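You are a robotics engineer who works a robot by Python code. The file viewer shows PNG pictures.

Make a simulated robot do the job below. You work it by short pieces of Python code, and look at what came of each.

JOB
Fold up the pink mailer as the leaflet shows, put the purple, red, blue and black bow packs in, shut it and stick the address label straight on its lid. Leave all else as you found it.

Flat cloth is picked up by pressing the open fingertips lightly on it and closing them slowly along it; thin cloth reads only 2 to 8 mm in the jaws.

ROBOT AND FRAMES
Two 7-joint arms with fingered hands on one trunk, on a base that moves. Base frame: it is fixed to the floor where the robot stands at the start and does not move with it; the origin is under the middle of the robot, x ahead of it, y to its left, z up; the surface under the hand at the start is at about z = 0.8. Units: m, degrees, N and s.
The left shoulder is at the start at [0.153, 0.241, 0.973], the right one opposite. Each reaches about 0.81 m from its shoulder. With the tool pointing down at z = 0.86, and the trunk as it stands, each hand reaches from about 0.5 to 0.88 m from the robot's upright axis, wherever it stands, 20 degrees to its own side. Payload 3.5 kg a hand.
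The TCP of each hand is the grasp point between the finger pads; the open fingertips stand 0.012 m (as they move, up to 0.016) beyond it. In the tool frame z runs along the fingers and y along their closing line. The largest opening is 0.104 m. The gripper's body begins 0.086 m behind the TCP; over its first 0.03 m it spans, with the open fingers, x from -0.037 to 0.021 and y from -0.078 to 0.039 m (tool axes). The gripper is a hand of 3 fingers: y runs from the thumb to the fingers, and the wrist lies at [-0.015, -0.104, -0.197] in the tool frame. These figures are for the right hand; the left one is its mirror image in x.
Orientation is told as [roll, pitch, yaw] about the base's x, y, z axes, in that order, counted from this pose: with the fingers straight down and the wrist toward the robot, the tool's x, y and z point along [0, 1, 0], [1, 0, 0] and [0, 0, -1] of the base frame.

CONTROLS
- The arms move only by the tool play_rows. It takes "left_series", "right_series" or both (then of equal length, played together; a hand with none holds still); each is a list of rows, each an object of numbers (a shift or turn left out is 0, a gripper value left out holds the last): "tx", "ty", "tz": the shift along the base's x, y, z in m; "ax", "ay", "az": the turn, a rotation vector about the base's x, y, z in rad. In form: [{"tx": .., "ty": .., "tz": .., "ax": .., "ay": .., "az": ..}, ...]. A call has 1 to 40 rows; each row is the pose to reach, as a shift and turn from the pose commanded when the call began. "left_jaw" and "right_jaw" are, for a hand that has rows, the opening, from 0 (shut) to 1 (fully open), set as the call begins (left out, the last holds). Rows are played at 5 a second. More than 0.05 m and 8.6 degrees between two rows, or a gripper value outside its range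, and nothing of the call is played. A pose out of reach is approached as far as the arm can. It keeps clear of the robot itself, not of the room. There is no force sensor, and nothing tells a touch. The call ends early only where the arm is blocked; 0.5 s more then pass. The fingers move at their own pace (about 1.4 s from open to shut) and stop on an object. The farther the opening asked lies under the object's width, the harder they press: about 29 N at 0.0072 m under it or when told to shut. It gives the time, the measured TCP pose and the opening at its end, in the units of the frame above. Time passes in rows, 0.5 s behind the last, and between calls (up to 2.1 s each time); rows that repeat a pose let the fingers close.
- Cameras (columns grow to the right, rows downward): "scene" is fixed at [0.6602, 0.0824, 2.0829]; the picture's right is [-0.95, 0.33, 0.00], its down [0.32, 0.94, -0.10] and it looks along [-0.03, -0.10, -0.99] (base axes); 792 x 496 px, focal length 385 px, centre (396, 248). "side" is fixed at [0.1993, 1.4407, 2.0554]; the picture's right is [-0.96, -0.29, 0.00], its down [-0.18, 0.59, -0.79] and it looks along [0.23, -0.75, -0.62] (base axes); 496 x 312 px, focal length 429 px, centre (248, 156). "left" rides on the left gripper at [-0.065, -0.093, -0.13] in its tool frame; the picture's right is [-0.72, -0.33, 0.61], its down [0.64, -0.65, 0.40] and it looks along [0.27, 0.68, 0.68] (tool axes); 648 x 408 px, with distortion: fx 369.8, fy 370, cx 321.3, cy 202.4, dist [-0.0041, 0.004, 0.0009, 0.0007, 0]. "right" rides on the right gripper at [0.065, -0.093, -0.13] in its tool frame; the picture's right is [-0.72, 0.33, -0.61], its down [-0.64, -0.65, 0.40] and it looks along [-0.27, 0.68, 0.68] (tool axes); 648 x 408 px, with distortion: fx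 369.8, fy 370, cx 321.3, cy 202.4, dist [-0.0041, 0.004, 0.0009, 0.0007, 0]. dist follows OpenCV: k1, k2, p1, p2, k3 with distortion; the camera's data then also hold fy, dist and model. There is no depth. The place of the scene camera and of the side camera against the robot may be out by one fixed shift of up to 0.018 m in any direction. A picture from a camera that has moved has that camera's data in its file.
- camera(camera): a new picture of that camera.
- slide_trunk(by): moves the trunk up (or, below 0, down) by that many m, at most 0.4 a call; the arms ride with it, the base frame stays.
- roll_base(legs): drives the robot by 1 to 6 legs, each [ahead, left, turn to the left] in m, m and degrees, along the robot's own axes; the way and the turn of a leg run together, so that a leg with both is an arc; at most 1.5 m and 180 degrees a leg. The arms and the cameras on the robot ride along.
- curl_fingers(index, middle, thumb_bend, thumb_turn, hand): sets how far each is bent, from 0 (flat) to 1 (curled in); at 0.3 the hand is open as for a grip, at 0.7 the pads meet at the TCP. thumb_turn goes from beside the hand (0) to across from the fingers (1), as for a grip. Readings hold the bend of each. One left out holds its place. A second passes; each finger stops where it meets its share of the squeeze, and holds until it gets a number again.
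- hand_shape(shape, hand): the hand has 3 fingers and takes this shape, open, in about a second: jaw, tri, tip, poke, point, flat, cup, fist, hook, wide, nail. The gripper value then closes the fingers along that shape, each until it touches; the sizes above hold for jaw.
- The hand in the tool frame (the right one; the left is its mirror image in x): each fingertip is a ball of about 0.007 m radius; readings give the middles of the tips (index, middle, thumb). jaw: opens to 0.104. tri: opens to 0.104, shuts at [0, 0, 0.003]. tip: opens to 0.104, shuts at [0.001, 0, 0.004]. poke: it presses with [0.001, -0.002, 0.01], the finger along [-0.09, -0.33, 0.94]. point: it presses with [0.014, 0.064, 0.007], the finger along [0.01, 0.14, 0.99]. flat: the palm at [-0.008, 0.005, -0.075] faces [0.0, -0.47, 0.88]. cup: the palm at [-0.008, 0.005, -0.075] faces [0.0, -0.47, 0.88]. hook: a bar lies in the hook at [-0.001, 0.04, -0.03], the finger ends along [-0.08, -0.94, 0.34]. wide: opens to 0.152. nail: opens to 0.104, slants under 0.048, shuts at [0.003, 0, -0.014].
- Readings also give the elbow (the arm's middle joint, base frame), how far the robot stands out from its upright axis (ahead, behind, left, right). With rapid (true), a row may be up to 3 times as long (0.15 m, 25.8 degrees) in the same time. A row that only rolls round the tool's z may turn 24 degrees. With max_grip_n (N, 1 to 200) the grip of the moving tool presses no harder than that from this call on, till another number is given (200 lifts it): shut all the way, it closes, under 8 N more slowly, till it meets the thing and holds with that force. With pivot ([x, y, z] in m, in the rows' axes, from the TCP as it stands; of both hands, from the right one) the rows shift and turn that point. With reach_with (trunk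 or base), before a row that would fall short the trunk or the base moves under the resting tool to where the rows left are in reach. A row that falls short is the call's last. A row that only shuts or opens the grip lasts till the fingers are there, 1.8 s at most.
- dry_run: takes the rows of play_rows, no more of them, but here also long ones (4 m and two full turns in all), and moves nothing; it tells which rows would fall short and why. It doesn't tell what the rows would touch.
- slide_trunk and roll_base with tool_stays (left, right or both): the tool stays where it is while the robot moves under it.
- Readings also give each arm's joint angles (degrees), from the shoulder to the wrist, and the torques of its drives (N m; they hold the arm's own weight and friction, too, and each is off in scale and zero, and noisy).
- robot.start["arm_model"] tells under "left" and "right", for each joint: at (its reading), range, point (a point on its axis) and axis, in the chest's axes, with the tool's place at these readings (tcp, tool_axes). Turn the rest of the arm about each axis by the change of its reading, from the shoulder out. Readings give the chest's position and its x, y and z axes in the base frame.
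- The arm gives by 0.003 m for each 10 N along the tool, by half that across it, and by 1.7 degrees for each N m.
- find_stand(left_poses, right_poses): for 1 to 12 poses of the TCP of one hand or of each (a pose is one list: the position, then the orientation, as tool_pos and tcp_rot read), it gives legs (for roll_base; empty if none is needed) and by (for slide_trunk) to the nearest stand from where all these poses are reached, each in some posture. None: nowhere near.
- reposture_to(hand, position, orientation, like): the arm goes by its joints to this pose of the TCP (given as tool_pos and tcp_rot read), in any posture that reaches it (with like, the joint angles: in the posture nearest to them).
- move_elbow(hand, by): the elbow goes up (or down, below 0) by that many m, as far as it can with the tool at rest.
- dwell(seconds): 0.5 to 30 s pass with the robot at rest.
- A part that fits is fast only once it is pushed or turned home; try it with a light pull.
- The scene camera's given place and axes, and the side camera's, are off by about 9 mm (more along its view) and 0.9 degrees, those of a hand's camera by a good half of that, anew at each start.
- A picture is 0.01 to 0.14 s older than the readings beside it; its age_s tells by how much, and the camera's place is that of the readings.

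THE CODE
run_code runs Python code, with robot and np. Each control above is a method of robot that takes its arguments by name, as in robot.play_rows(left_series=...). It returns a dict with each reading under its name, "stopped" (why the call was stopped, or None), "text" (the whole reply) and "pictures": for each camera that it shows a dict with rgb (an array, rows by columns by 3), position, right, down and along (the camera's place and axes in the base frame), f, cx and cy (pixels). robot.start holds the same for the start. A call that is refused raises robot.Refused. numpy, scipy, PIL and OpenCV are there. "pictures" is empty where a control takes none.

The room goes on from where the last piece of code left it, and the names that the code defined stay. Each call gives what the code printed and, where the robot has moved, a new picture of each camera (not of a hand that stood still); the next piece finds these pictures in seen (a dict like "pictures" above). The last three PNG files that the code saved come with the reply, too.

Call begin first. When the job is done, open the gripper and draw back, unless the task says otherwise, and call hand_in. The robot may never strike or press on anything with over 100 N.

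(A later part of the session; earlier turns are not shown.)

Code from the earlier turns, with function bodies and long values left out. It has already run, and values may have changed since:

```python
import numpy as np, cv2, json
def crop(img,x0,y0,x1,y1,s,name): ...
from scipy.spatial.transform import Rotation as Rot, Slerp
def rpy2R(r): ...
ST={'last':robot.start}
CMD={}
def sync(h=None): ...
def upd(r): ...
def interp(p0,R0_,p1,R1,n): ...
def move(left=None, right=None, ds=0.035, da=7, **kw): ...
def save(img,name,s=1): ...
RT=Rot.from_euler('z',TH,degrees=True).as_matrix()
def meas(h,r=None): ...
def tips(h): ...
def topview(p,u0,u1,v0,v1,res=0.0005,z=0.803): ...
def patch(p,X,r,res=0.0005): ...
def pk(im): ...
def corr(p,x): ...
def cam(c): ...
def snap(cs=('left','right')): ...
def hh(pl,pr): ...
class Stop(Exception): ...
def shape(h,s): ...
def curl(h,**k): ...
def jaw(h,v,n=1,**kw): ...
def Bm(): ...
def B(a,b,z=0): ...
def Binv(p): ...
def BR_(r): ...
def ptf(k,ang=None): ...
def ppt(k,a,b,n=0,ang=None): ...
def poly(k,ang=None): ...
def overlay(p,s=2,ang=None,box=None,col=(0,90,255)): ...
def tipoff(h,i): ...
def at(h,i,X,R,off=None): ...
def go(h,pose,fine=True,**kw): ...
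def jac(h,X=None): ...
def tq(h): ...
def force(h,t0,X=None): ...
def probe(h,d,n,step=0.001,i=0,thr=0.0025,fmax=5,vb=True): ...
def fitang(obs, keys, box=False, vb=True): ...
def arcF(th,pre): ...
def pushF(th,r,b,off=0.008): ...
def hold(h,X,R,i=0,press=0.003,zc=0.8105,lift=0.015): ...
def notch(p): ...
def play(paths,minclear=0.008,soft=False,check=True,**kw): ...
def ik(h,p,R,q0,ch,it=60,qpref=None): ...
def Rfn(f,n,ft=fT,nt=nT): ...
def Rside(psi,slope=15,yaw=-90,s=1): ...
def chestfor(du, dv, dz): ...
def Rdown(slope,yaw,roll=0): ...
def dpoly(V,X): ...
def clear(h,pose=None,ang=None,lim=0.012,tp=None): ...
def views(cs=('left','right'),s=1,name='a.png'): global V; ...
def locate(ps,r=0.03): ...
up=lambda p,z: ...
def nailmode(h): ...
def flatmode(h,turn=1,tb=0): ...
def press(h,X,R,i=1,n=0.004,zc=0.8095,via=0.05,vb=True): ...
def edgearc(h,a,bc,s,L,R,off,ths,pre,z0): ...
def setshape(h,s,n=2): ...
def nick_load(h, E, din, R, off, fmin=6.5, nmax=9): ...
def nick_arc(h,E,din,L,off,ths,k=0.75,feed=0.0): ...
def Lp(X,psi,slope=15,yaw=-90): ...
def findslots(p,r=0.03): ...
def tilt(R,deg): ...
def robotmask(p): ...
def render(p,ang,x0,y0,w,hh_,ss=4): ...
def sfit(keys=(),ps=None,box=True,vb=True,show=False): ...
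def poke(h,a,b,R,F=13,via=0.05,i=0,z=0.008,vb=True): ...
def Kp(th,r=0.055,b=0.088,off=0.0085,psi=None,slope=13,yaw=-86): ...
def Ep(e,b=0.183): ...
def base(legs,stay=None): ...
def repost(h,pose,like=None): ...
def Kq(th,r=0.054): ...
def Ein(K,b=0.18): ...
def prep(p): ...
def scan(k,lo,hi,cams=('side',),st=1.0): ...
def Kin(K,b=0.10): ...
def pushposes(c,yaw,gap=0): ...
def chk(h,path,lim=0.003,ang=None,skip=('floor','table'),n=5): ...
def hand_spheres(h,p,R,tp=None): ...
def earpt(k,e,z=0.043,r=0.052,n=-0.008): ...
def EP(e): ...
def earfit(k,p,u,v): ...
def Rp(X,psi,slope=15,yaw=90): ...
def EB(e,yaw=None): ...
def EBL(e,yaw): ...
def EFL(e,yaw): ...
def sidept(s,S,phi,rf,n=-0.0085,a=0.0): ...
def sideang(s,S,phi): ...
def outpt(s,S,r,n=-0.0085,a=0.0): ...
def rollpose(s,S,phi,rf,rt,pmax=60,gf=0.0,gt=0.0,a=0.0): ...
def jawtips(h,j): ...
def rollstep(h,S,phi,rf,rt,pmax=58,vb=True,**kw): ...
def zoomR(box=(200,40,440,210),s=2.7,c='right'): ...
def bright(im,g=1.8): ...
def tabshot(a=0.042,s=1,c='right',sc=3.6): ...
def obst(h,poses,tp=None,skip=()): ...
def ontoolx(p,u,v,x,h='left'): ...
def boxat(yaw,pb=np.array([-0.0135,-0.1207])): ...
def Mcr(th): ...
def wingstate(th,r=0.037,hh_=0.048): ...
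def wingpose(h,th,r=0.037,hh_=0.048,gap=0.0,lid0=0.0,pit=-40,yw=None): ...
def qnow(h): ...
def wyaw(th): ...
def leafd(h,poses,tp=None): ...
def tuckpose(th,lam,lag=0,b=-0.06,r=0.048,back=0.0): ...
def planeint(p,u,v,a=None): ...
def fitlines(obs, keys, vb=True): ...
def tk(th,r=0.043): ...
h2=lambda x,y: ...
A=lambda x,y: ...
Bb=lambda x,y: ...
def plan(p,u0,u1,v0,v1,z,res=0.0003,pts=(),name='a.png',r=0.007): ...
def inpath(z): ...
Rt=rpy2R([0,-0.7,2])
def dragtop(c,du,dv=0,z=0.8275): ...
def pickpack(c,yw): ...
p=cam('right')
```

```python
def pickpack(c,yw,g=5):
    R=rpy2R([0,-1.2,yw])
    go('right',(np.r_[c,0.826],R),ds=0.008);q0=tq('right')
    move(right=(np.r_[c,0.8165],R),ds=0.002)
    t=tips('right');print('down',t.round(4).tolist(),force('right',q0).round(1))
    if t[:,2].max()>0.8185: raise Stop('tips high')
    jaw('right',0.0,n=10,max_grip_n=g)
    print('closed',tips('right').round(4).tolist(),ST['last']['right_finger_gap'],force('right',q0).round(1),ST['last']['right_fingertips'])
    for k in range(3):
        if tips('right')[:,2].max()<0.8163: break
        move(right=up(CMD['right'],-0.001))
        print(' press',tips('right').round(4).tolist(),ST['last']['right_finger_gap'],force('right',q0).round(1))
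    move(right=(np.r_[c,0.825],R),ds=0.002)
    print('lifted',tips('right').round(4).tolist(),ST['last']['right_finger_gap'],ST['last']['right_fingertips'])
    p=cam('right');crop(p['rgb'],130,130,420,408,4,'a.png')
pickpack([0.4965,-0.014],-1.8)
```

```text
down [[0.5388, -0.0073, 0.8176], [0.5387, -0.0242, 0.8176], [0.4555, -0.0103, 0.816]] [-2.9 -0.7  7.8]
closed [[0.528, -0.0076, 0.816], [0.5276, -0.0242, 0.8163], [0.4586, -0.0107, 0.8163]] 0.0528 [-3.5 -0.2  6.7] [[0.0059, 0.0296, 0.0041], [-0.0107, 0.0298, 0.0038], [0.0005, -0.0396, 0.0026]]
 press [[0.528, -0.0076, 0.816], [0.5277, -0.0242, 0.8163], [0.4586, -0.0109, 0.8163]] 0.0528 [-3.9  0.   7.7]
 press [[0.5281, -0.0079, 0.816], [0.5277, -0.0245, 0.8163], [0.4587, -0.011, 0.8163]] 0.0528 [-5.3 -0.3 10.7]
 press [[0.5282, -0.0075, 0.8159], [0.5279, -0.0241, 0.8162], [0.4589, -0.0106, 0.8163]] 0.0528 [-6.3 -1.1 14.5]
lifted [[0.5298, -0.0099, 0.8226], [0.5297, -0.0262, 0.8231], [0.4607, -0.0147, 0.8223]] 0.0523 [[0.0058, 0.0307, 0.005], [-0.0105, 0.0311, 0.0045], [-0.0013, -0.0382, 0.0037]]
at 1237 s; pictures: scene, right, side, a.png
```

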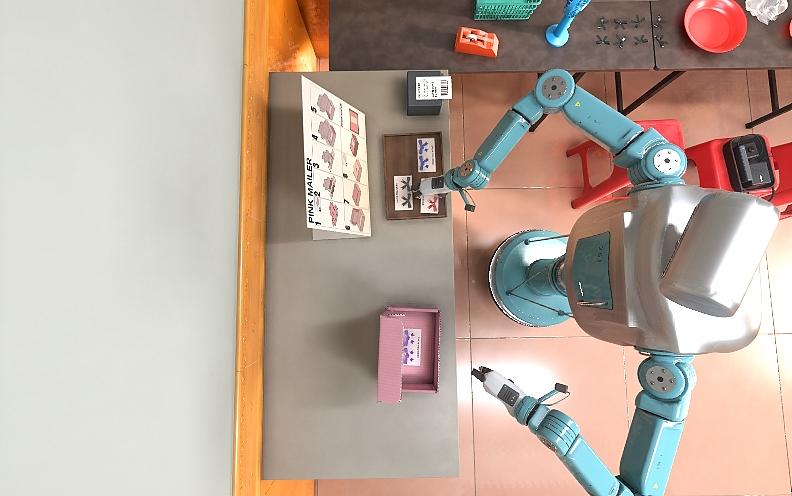

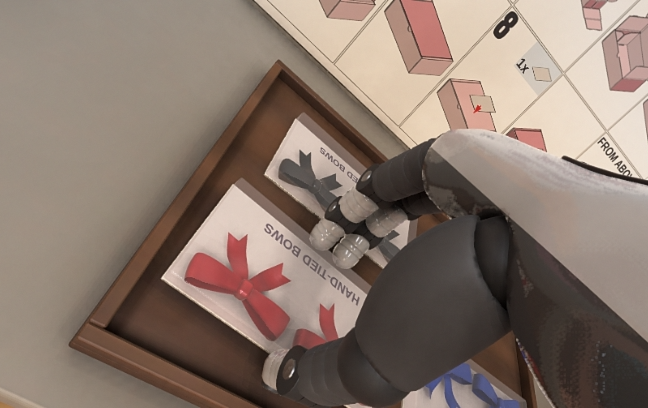

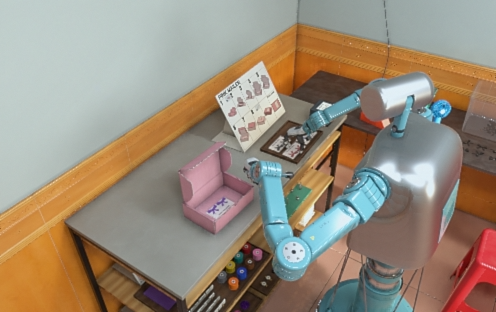

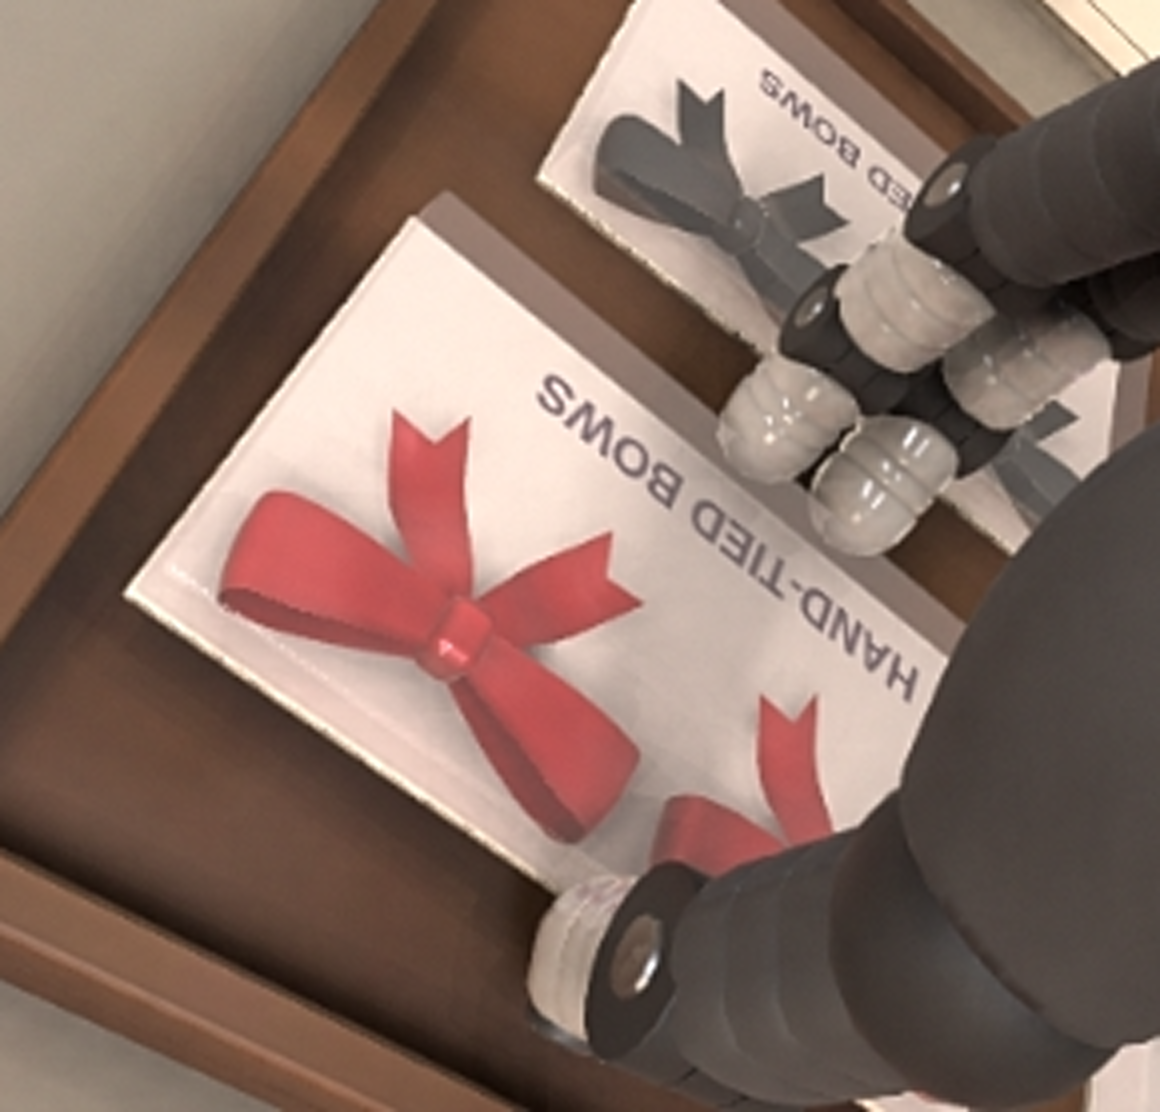

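```python
def held():
    g=ST['last']['right_finger_gap'];print('gap',g)
    if g<0.049: raise Stop('lost')
move(right=up(CMD['right'],0.015),ds=0.004);held()
p0=cam('right');upd(robot.dwell(seconds=2));held()
move(right=up(CMD['right'],0.012),ds=0.004);held()
p1=cam('right');save(np.hstack([p0['rgb'],p1['rgb']]),'a.png')
```

```text
gap 0.0527
gap 0.0527
gap 0.0536
at 1241 s; pictures: scene, right, side, a.png
```

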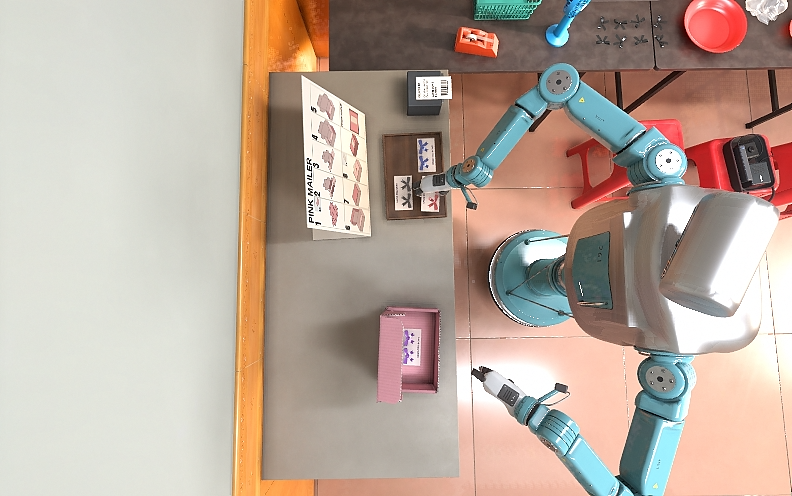

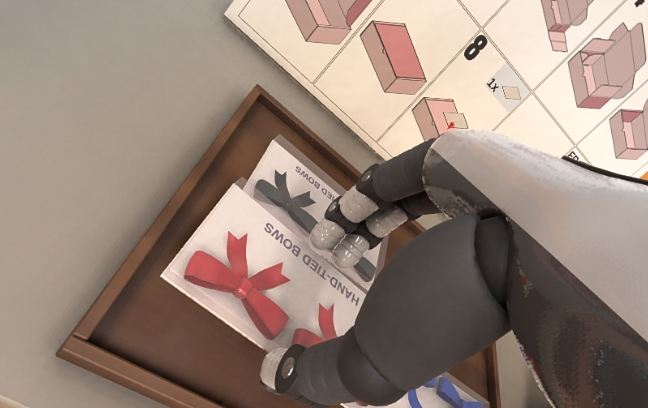

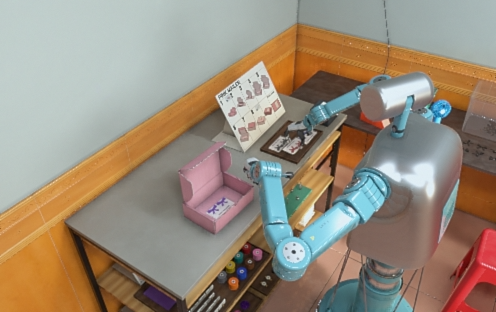

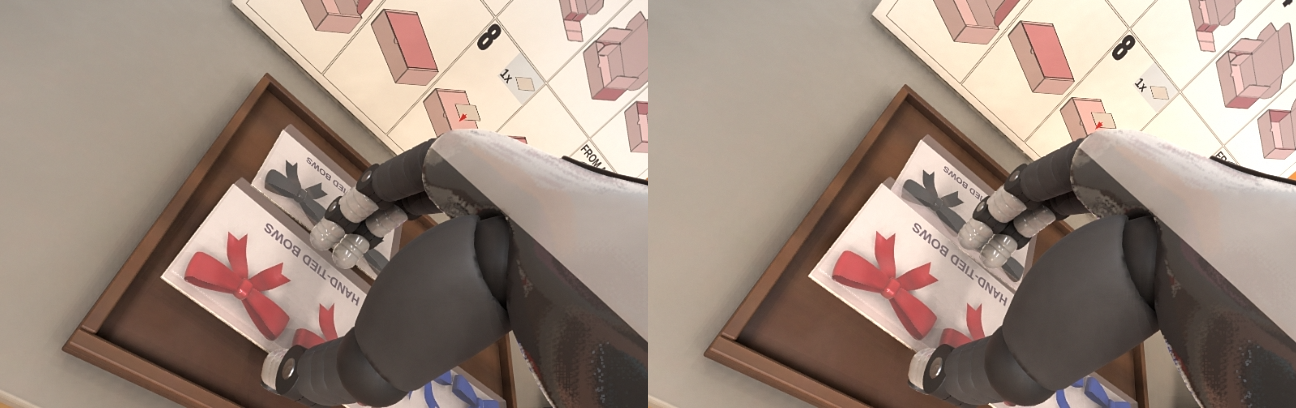

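```python
def carry(k,pitch=-1.2):
    Rb=BR_([0,pitch,0])
    bv=(RT.T@[*ST['last']['robot x, y, heading'][:2],0])[1]
    dv=0.555-bv
    move(right=(np.array([0.52,0.245-dv,0.855]),rpy2R([0,pitch,0])),ds=0.015);held()
    base([[0,dv,0]]);held()
    path=[up(CMD['right'],0.06),(B(-0.05,-0.215,0.11),Rb),(B(-0.05,0,0.11),Rb),(B(0.0,0,0.10),Rb),(B(0.002,0.002,0.014+0.01*k+0.012),Rb)]
    assert chk('right',path,lim=0.01)
    move(right=path,ds=0.02);held()
    go('right',(B(0.002,0.002,0.014+0.01*k+0.004),Rb),ds=0.004);q0=tq('right')
    move(right=(B(0.002,0.002,0.014+0.01*k-0.001),Rb),ds=0.002)
    print(Binv(meas('right')[0]),force('right',q0).round(1));held()
    p=cam('right');save(p['rgb'],'a.png',2)
carry(1)
```

```text
gap 0.0244
Traceback (most recent call last):
  File "code195", line 14, in <module>
    carry(1)
    ~~~~~^^^
  File "code195", line 5, in carry
    move(right=(np.array([0.52,0.245-dv,0.855]),rpy2R([0,pitch,0])),ds=0.015);held()
                                                                              ~~~~^^
  File "code194", line 3, in held
    if g<0.049: raise Stop('lost')
                ^^^^^^^^^^^^^^^^^^
Stop: lost
at 1243 s; pictures: scene, right, side
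```

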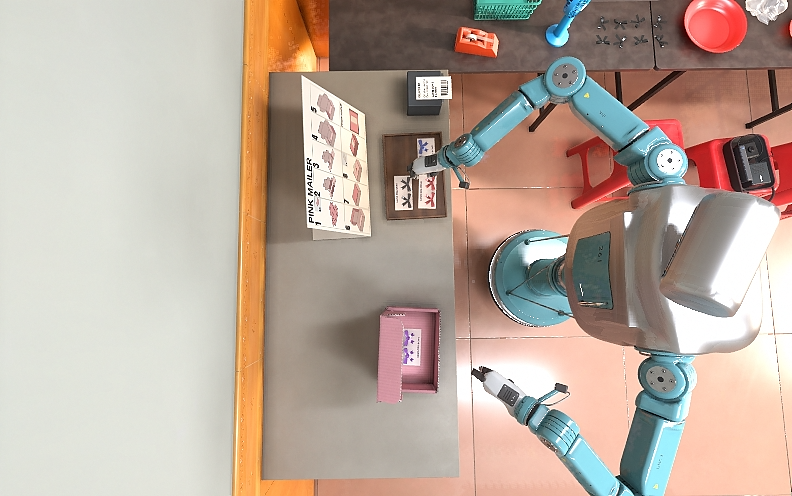

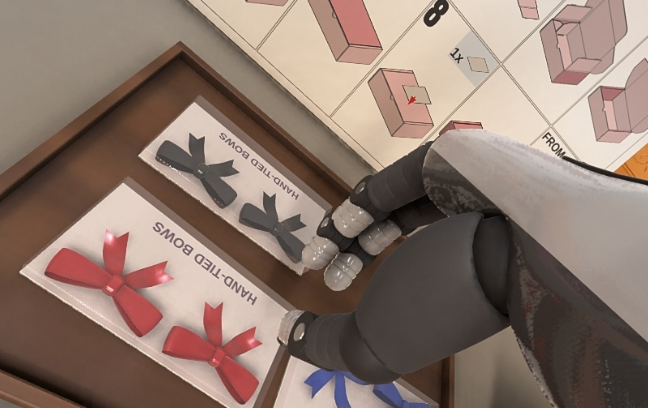

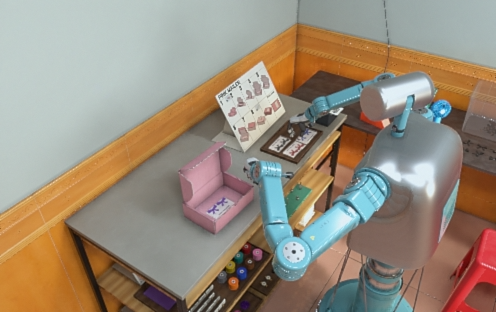

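```python
go('right',(np.array([0.50,-0.09,0.89]),Rt),right_jaw=0.55)
jaw('right',0.55,n=4,max_grip_n=200)
p=cam('right');plan(p,0.40,0.68,-0.22,0.10,0.8078,res=0.0003);
ims=[p['rgb'][120:408,220:480]];print(ST['last']['right_fingertips'])
for s in ('tip','nail'):
    shape('right',s);shape('right',s);jaw('right',0.55,n=8)
    print(s,ST['last']['right_fingertips'],ST['last']['right_finger_gap'],ST['last']['right_bend'])
    ims.append(cam('right')['rgb'][120:408,220:480])
save(np.hstack(ims),'b.png',2)
```

```text
[[0.0062, 0.0351, 0.0041], [-0.012, 0.0364, 0.0036], [-0.0004, -0.0374, 0.0033]]
tip [[-0.0001, 0.036, 0.0038], [-0.0087, -0.0039, -0.0469], [-0.0007, -0.0369, 0.0029]] 0.0576 [0.47, 0.93, 0.48, 1.0]
nail [[-0.0001, 0.0358, -0.0066], [-0.0087, -0.0039, -0.0469], [0.0011, -0.0356, -0.0077]] 0.0573 [0.52, 0.93, 0.38, 1.0]
at 1255 s; pictures: scene, right, side, a.png, b.png
```

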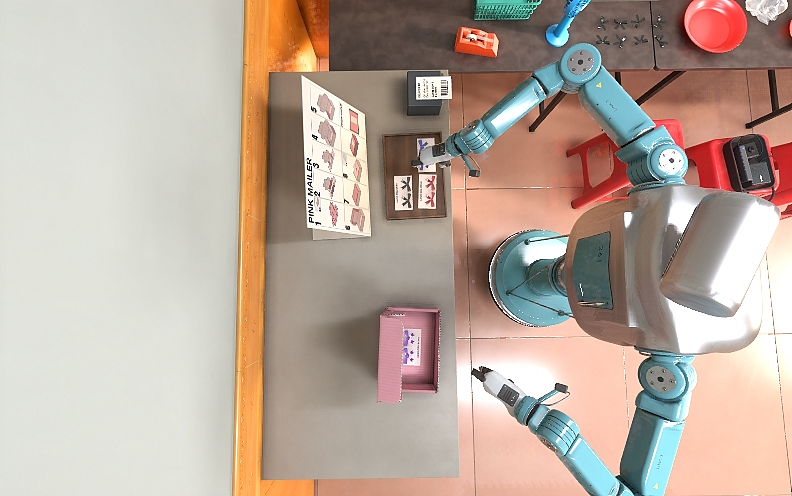

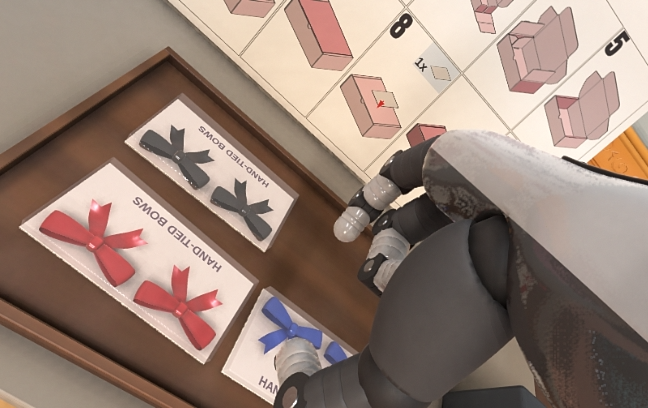

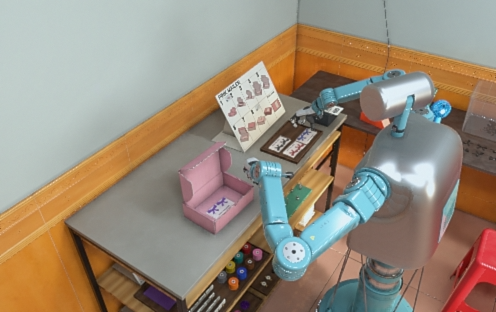

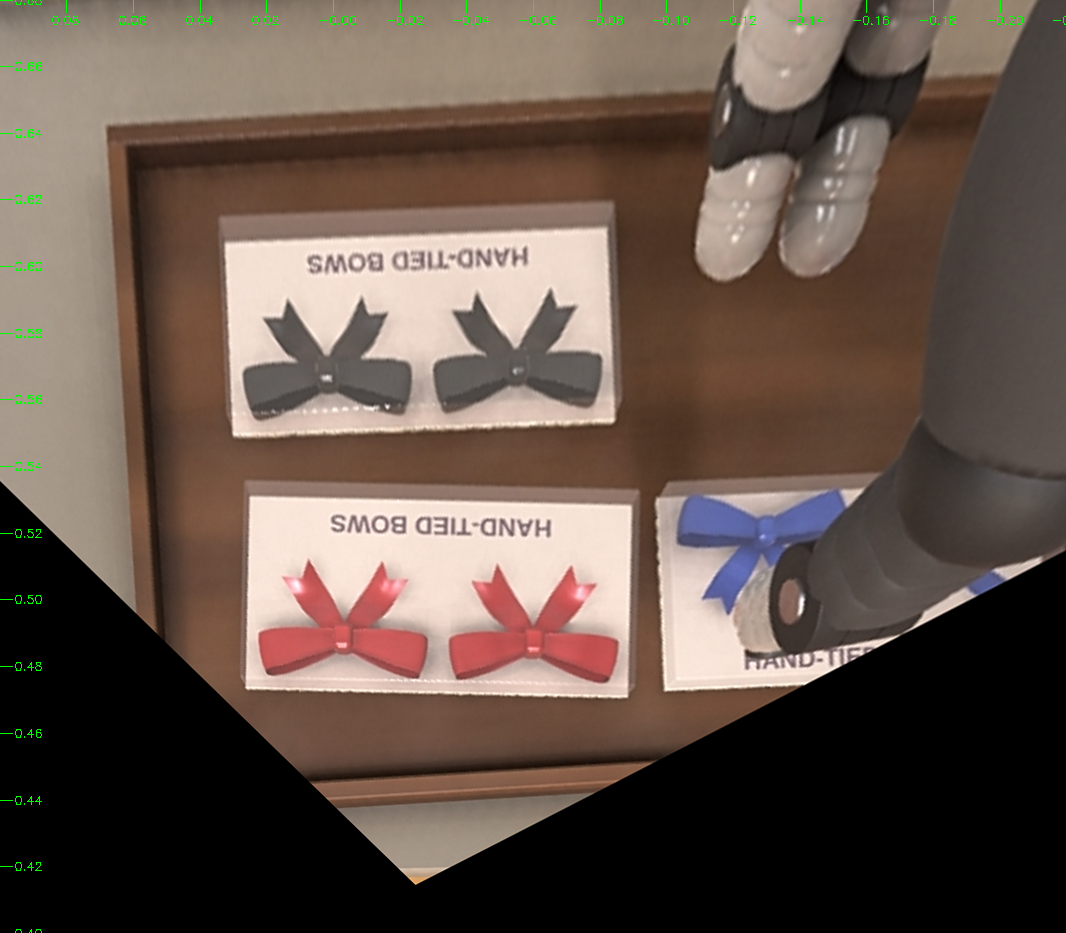

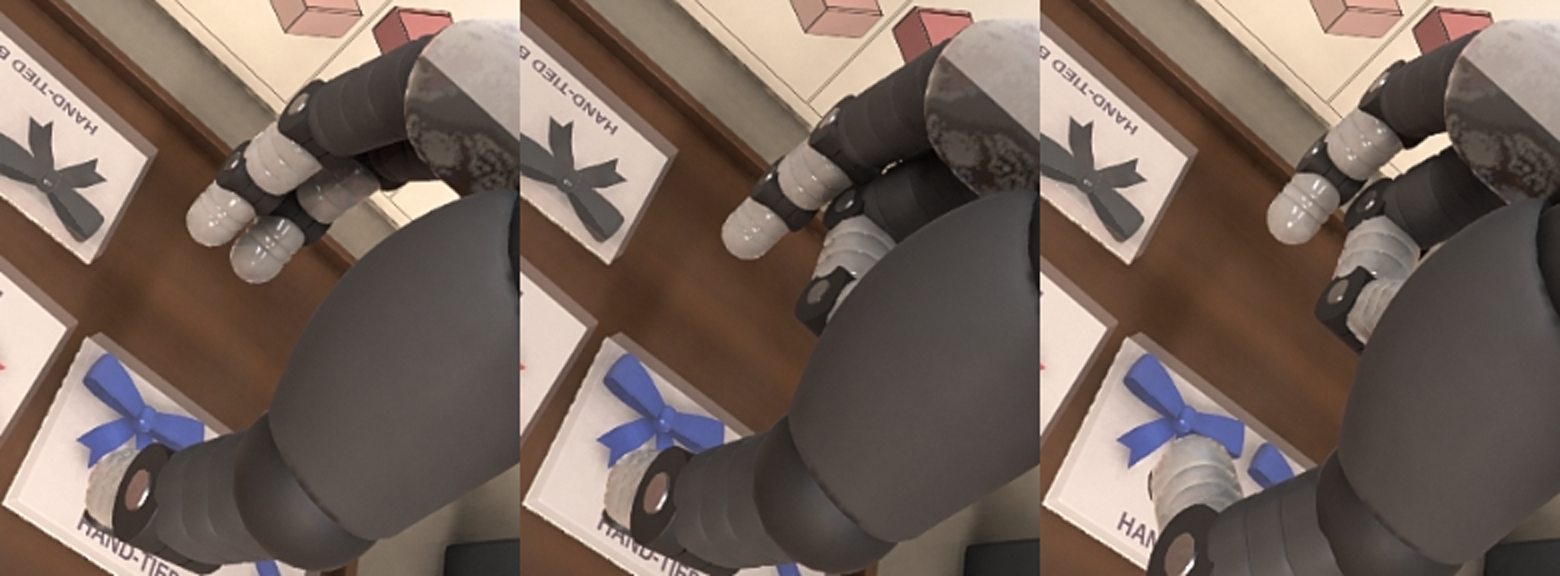

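```python
Rn=rpy2R([0,0,-1.3])
go('right',(np.array([0.5005,-0.032,0.84]),Rn),right_jaw=0.64);jaw('right',0.64,n=3)
print(ST['last']['right_fingertips'],ST['last']['right_finger_gap'])
p=cam('right');plan(p,0.42,0.62,-0.12,0.08,0.8078,res=0.0003,pts=tips('right')[[0,2]]);
go('right',(np.array([0.5005,-0.032,0.8165]),Rn),ds=0.006);sync('right')
probe('right',[0,0,-1],12,step=0.001,thr=0.0025,fmax=4)
print(tips('right'),meas('right')[0],CMD['right'][0])
p=cam('right');crop(p['rgb'],130,130,420,408,4,'b.png')
```

```text
[[0.0001, 0.0409, -0.0006], [-0.0087, -0.0039, -0.0469], [0.0, -0.0409, -0.001]] 0.0662
0 tip [ 0.5402 -0.0335  0.8168] lag 0.0007 F [-2.6 -0.2  2.6]
1 tip [ 0.5397 -0.0334  0.8168] lag 0.0018 F [-0.7  0.1  2.2]
2 tip [ 0.5399 -0.0318  0.8169] lag 0.0029 F [-0.9  0.1  4.8]
[[ 0.5399 -0.0318  0.8169]
 [ 0.4953 -0.0398  0.8635]
 [ 0.4578 -0.031   0.8177]] [ 0.499  -0.0311  0.8166] [ 0.499  -0.033   0.8137]
at 1261 s; pictures: scene, right, side, a.png, b.png
```

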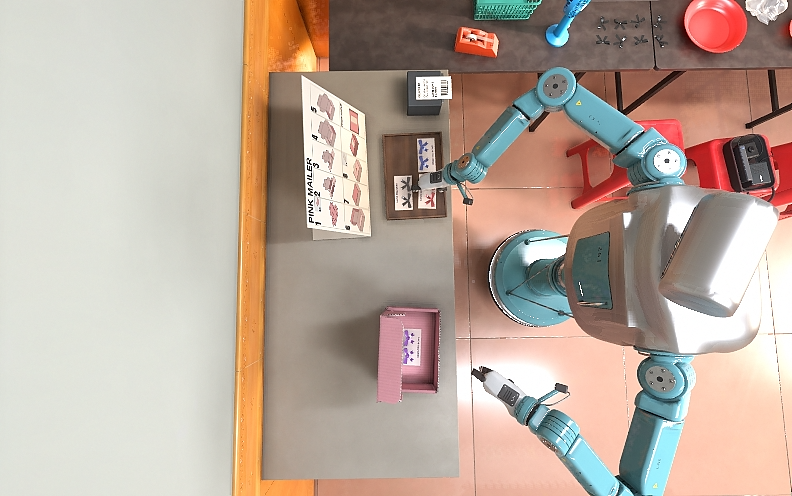

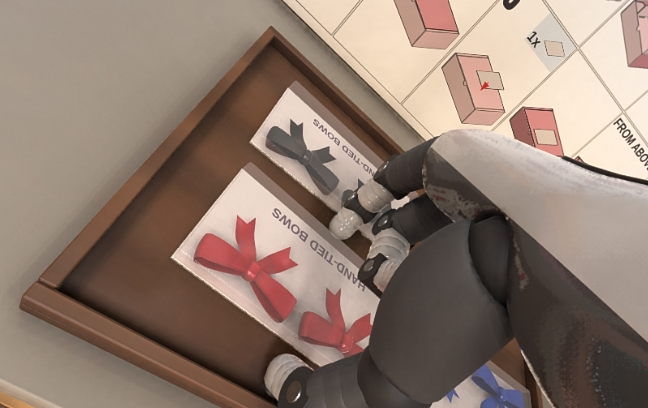

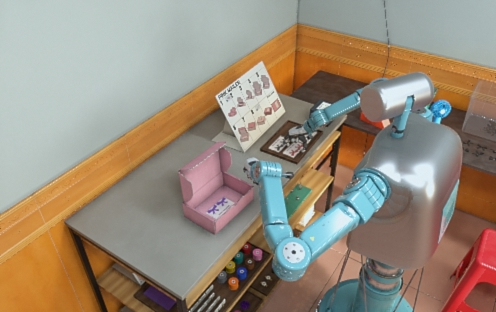

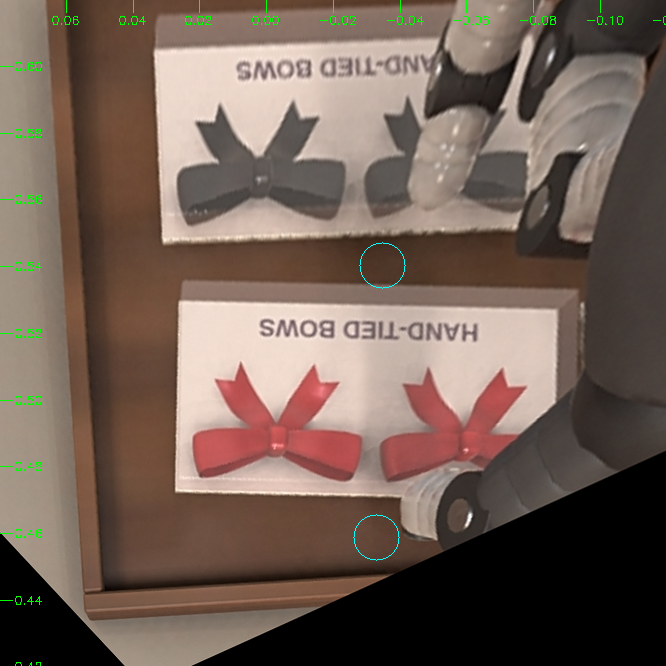

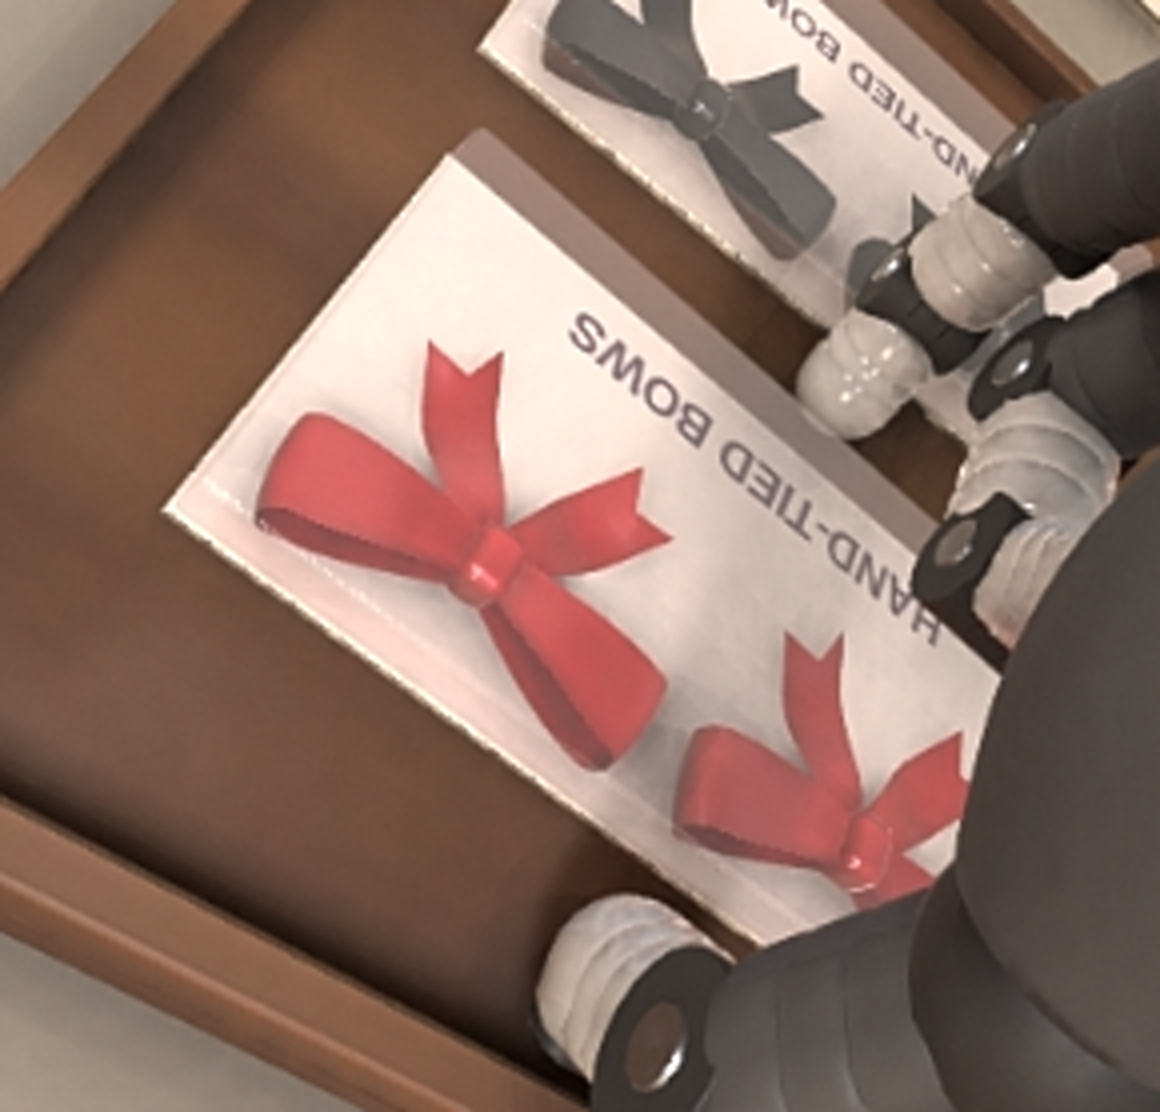

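```python
def st(tag):
    t=tips('right');print(tag,t[[0,2]].round(4).tolist(),'d %.4f'%np.linalg.norm(t[0]-t[2]),'gap',ST['last']['right_finger_gap'],'tcp %.4f cmd %.4f'%(meas('right')[0][2],CMD['right'][0][2]),np.array(ST['last']['right_fingertips'])[[0,2]].tolist())
def seat(lag=0.0022,n=4):
    for k in range(n):
        l=meas('right')[0][2]-CMD['right'][0][2]
        if l>lag-0.0005: break
        move(right=up(CMD['right'],-(lag-l)-0.0003))
for j in (0.60,0.565):
    jaw('right',j,n=2,max_grip_n=6);seat();st(j)
p=cam('right');crop(p['rgb'],130,130,420,408,4,'b.png')
```

```text
0.6 [[0.5342, -0.0329, 0.8158], [0.4657, -0.0307, 0.8172]] d 0.0685 gap 0.0653 tcp 0.8147 cmd 0.8124 [[0.0, 0.0348, -0.0011], [0.0008, -0.0337, -0.0025]]
0.565 [[0.5343, -0.033, 0.8158], [0.466, -0.0312, 0.817]] d 0.0683 gap 0.0654 tcp 0.8147 cmd 0.8124 [[0.0, 0.0348, -0.0011], [0.0002, -0.0335, -0.0023]]
at 1264 s; pictures: scene, side, b.png
```

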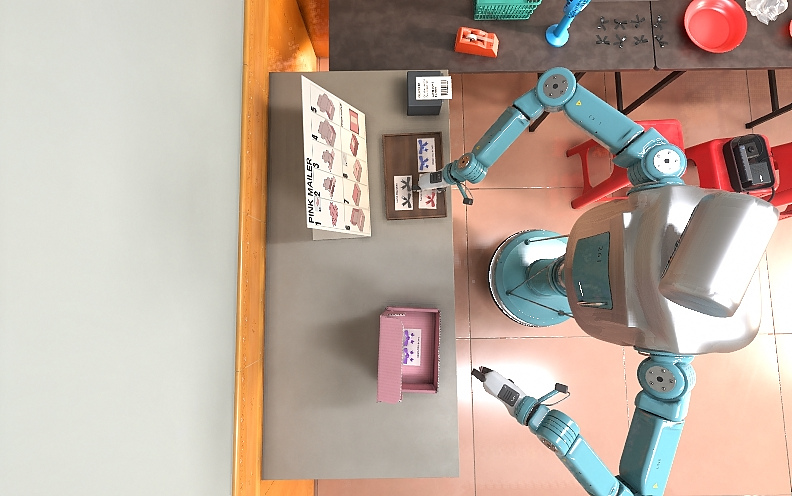

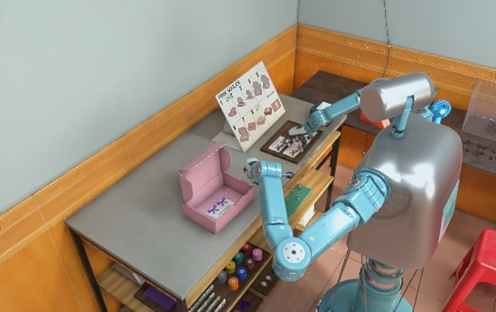

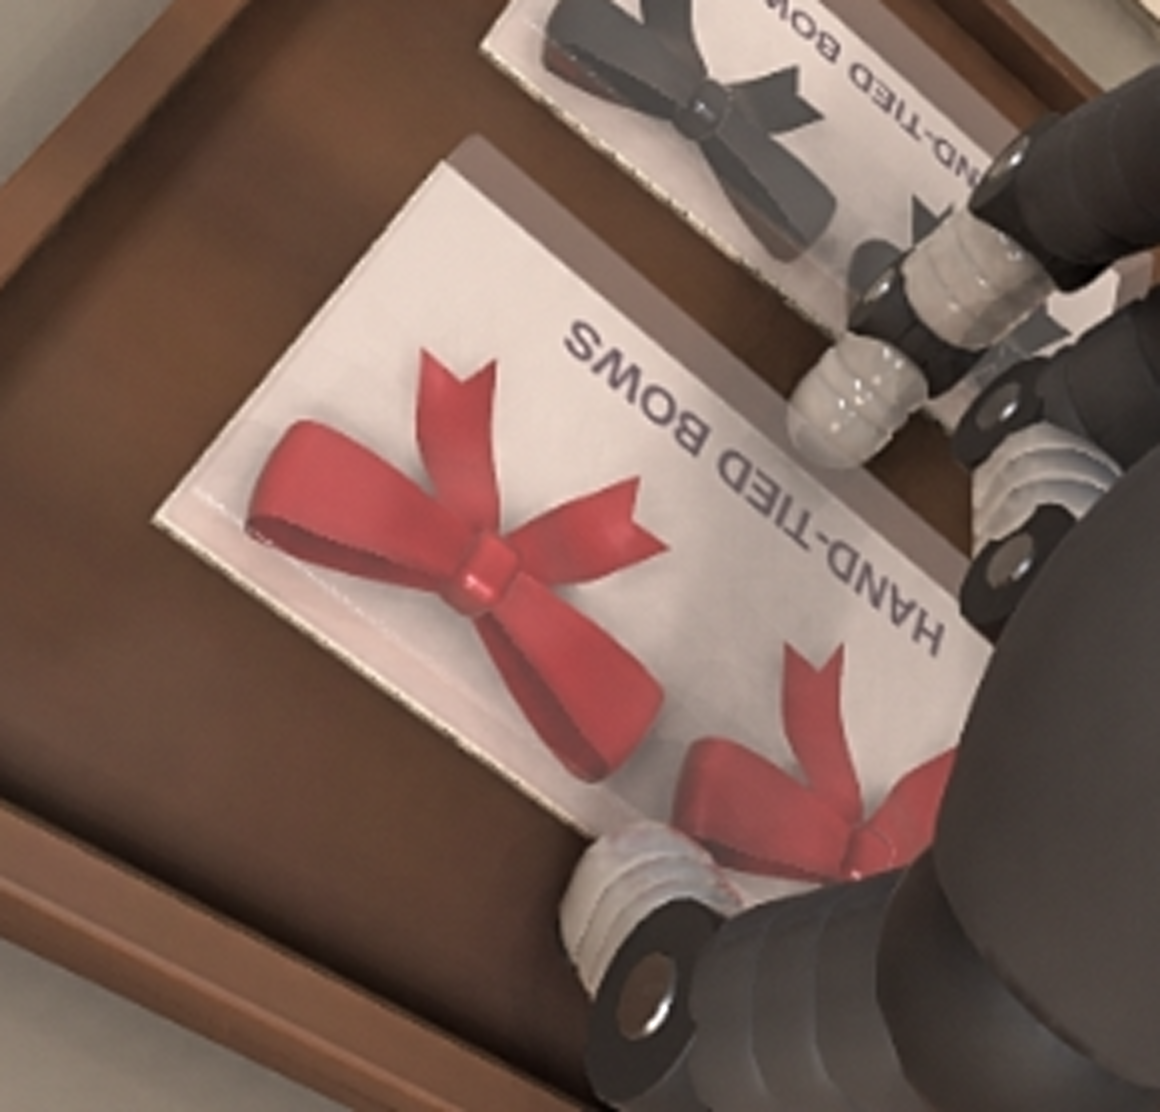

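```python
jaw('right',0.0,n=4,max_grip_n=6);st('shut')
move(right=(np.r_[CMD['right'][0][:2],0.820],None),ds=0.002);st('lift')
pa=cam('right')
c=CMD['right']
seq=[(c[0]+np.array([0,dv,0]),c[1]) for dv in (0.015,0,0.015,0,0.015,0)]
play({'right':seq});st('shake')
pb=cam('right');save(np.hstack([pa['rgb'][130:,130:420],pb['rgb'][130:,130:420]]),'b.png',2)
```

```text
shut [[0.5343, -0.033, 0.8158], [0.466, -0.0312, 0.817]] d 0.0683 gap 0.0654 tcp 0.8147 cmd 0.8124 [[0.0, 0.0348, -0.0011], [0.0002, -0.0335, -0.0023]]
lift [[0.5329, -0.0324, 0.8212], [0.4645, -0.0318, 0.823]] d 0.0684 gap 0.0654 tcp 0.8206 cmd 0.8200 [[0.001, 0.0349, -0.0007], [0.0002, -0.0335, -0.0023]]
shake [[0.5338, -0.0307, 0.8206], [0.4636, -0.0308, 0.8225]] d 0.0702 gap 0.0652 tcp 0.8200 cmd 0.8200 [[0.001, 0.0349, -0.0007], [-0.0005, -0.0353, -0.0024]]
at 1267 s; pictures: scene, right, side, b.png
```

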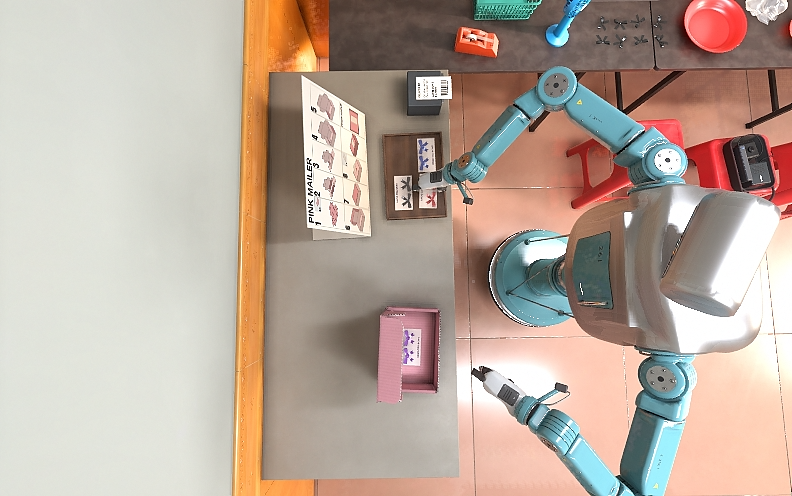

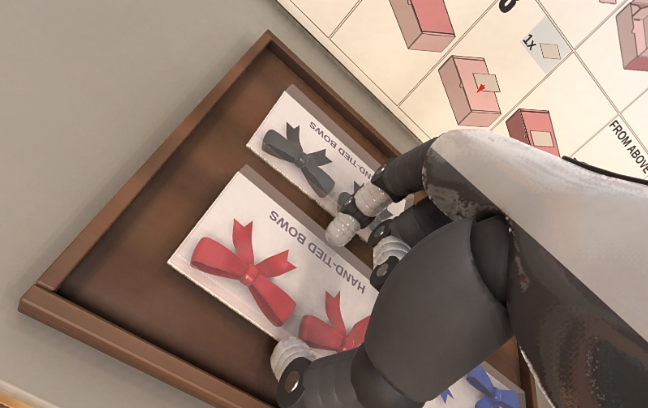

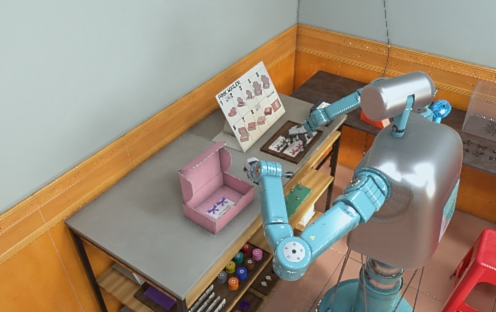

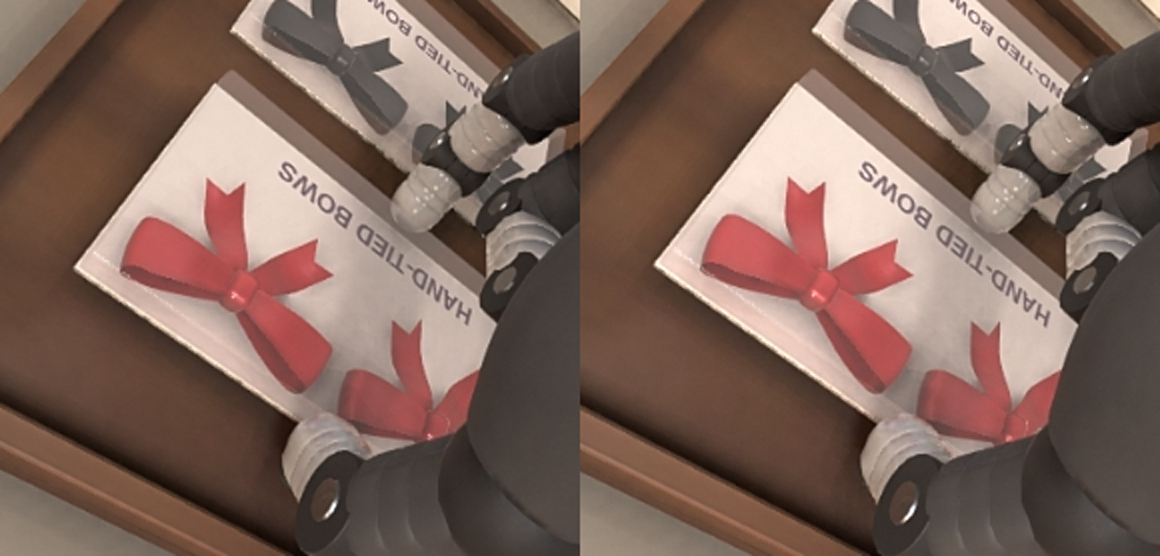

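```python
seq=[(c[0]+np.array([du,dv,dz]),Rot.from_euler('z',yw,degrees=True).as_matrix()@c[1]) for du,dv,dz,yw in [(0,0.018,0.002,2),(-0.008,0.002,0,-2),(0,0.018,0.004,2),(0,0.002,0,0)]*5]
play({'right':seq});st('shake');upd(robot.dwell(seconds=4));st('dwell')
pb=cam('right');save(np.hstack([pa['rgb'][130:,130:420],pb['rgb'][130:,130:420]]),'b.png',2)
```

```text
shake [[0.5342, -0.0297, 0.8225], [0.4648, -0.0271, 0.8238]] d 0.0695 gap 0.0652 tcp 0.8220 cmd 0.8200 [[0.001, 0.0349, -0.0007], [0.0016, -0.0346, -0.0016]]
dwell [[0.5341, -0.0298, 0.8225], [0.465, -0.0285, 0.8239]] d 0.0691 gap 0.0653 tcp 0.8220 cmd 0.8200 [[0.001, 0.0349, -0.0007], [0.0004, -0.0342, -0.0017]]
at 1276 s; pictures: scene, side, b.png
```

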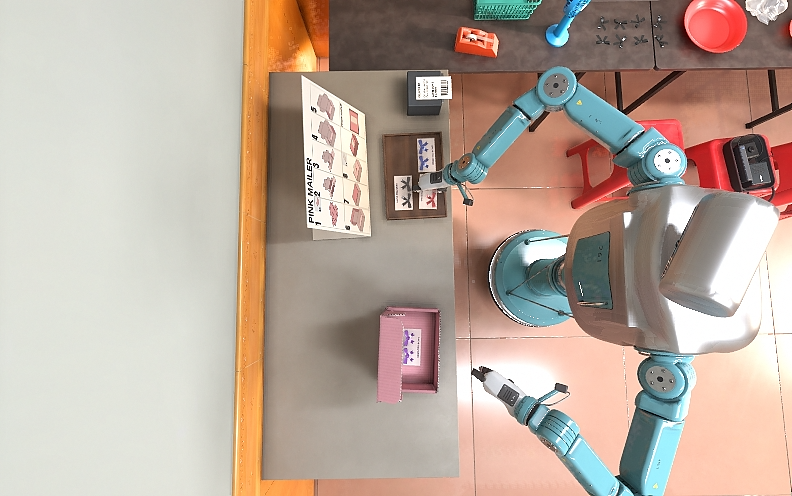

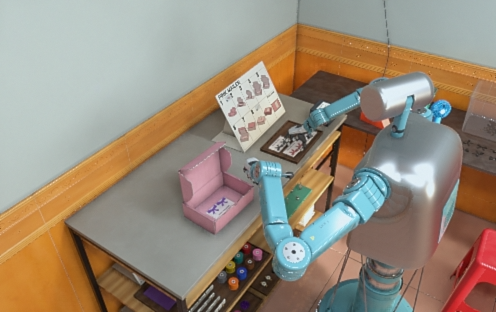

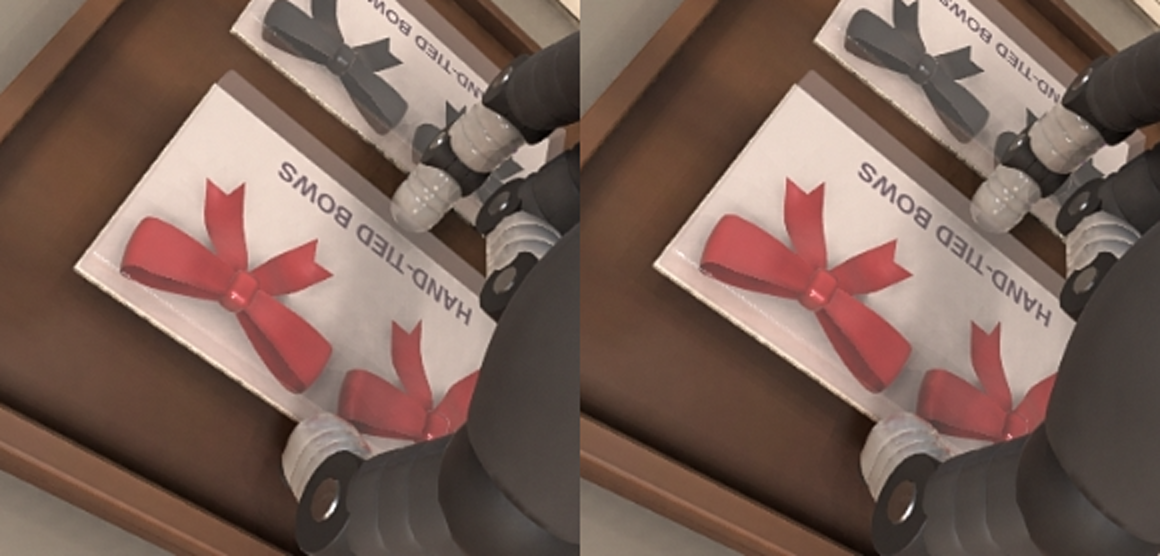

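```python
def held():
    t=tips('right');d=np.linalg.norm(t[0]-t[2])
    if d<0.063: raise Stop('lost %.4f'%d)
def smooth(h,path,ds=0.02):
    out=[];cur=CMD[h]
    for q in path:
        n=max(2,int(np.ceil(np.linalg.norm(q[0]-cur[0])/ds*1.5)))
        fine=[cur]+interp(*cur,*q,200)
        out+=[fine[int(round(200*(0.5-0.5*np.cos(np.pi*(i+1)/n))))] for i in range(n)];cur=q
    return play({h:out})
def carry(k):
    Rb=BR_([0,0,0])
    bv=(RT.T@[*ST['last']['robot x, y, heading'][:2],0])[1]
    dv=0.555-bv
    smooth('right',[(np.r_[CMD['right'][0][:2],0.838],CMD['right'][1]),(np.array([0.52,0.245-dv,0.838]),rpy2R([0,0,0]))],ds=0.012);held()
    base([[0,dv,0]]);held()
    z=0.0100+0.0100*k
    path=[(B(-0.05,-0.225,0.04),Rb),(B(-0.05,-0.225,0.10),Rb),(B(-0.045,0,0.10),Rb),(B(0.0,0,0.095),Rb),(B(0.002,0.002,z+0.012),Rb)]
    assert chk('right',path,lim=0.01)
    smooth('right',path,ds=0.025);held()
    go('right',(B(0.002,0.002,z+0.004),Rb),ds=0.004);q0=tq('right')
    move(right=(B(0.002,0.002,z-0.001),Rb),ds=0.002)
    print(Binv(meas('right')[0]),force('right',q0).round(1));held()
    p=cam('right');save(p['rgb'],'a.png',2)
carry(1)
```

```text
base [-0.0789  0.5619] -0.6 []
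right contacts {} | every row is in reach
[0.0024 0.0022 0.0184] [-0.1  0.1  0.3]
at 1289 s; pictures: scene, right, left, side, a.png
```

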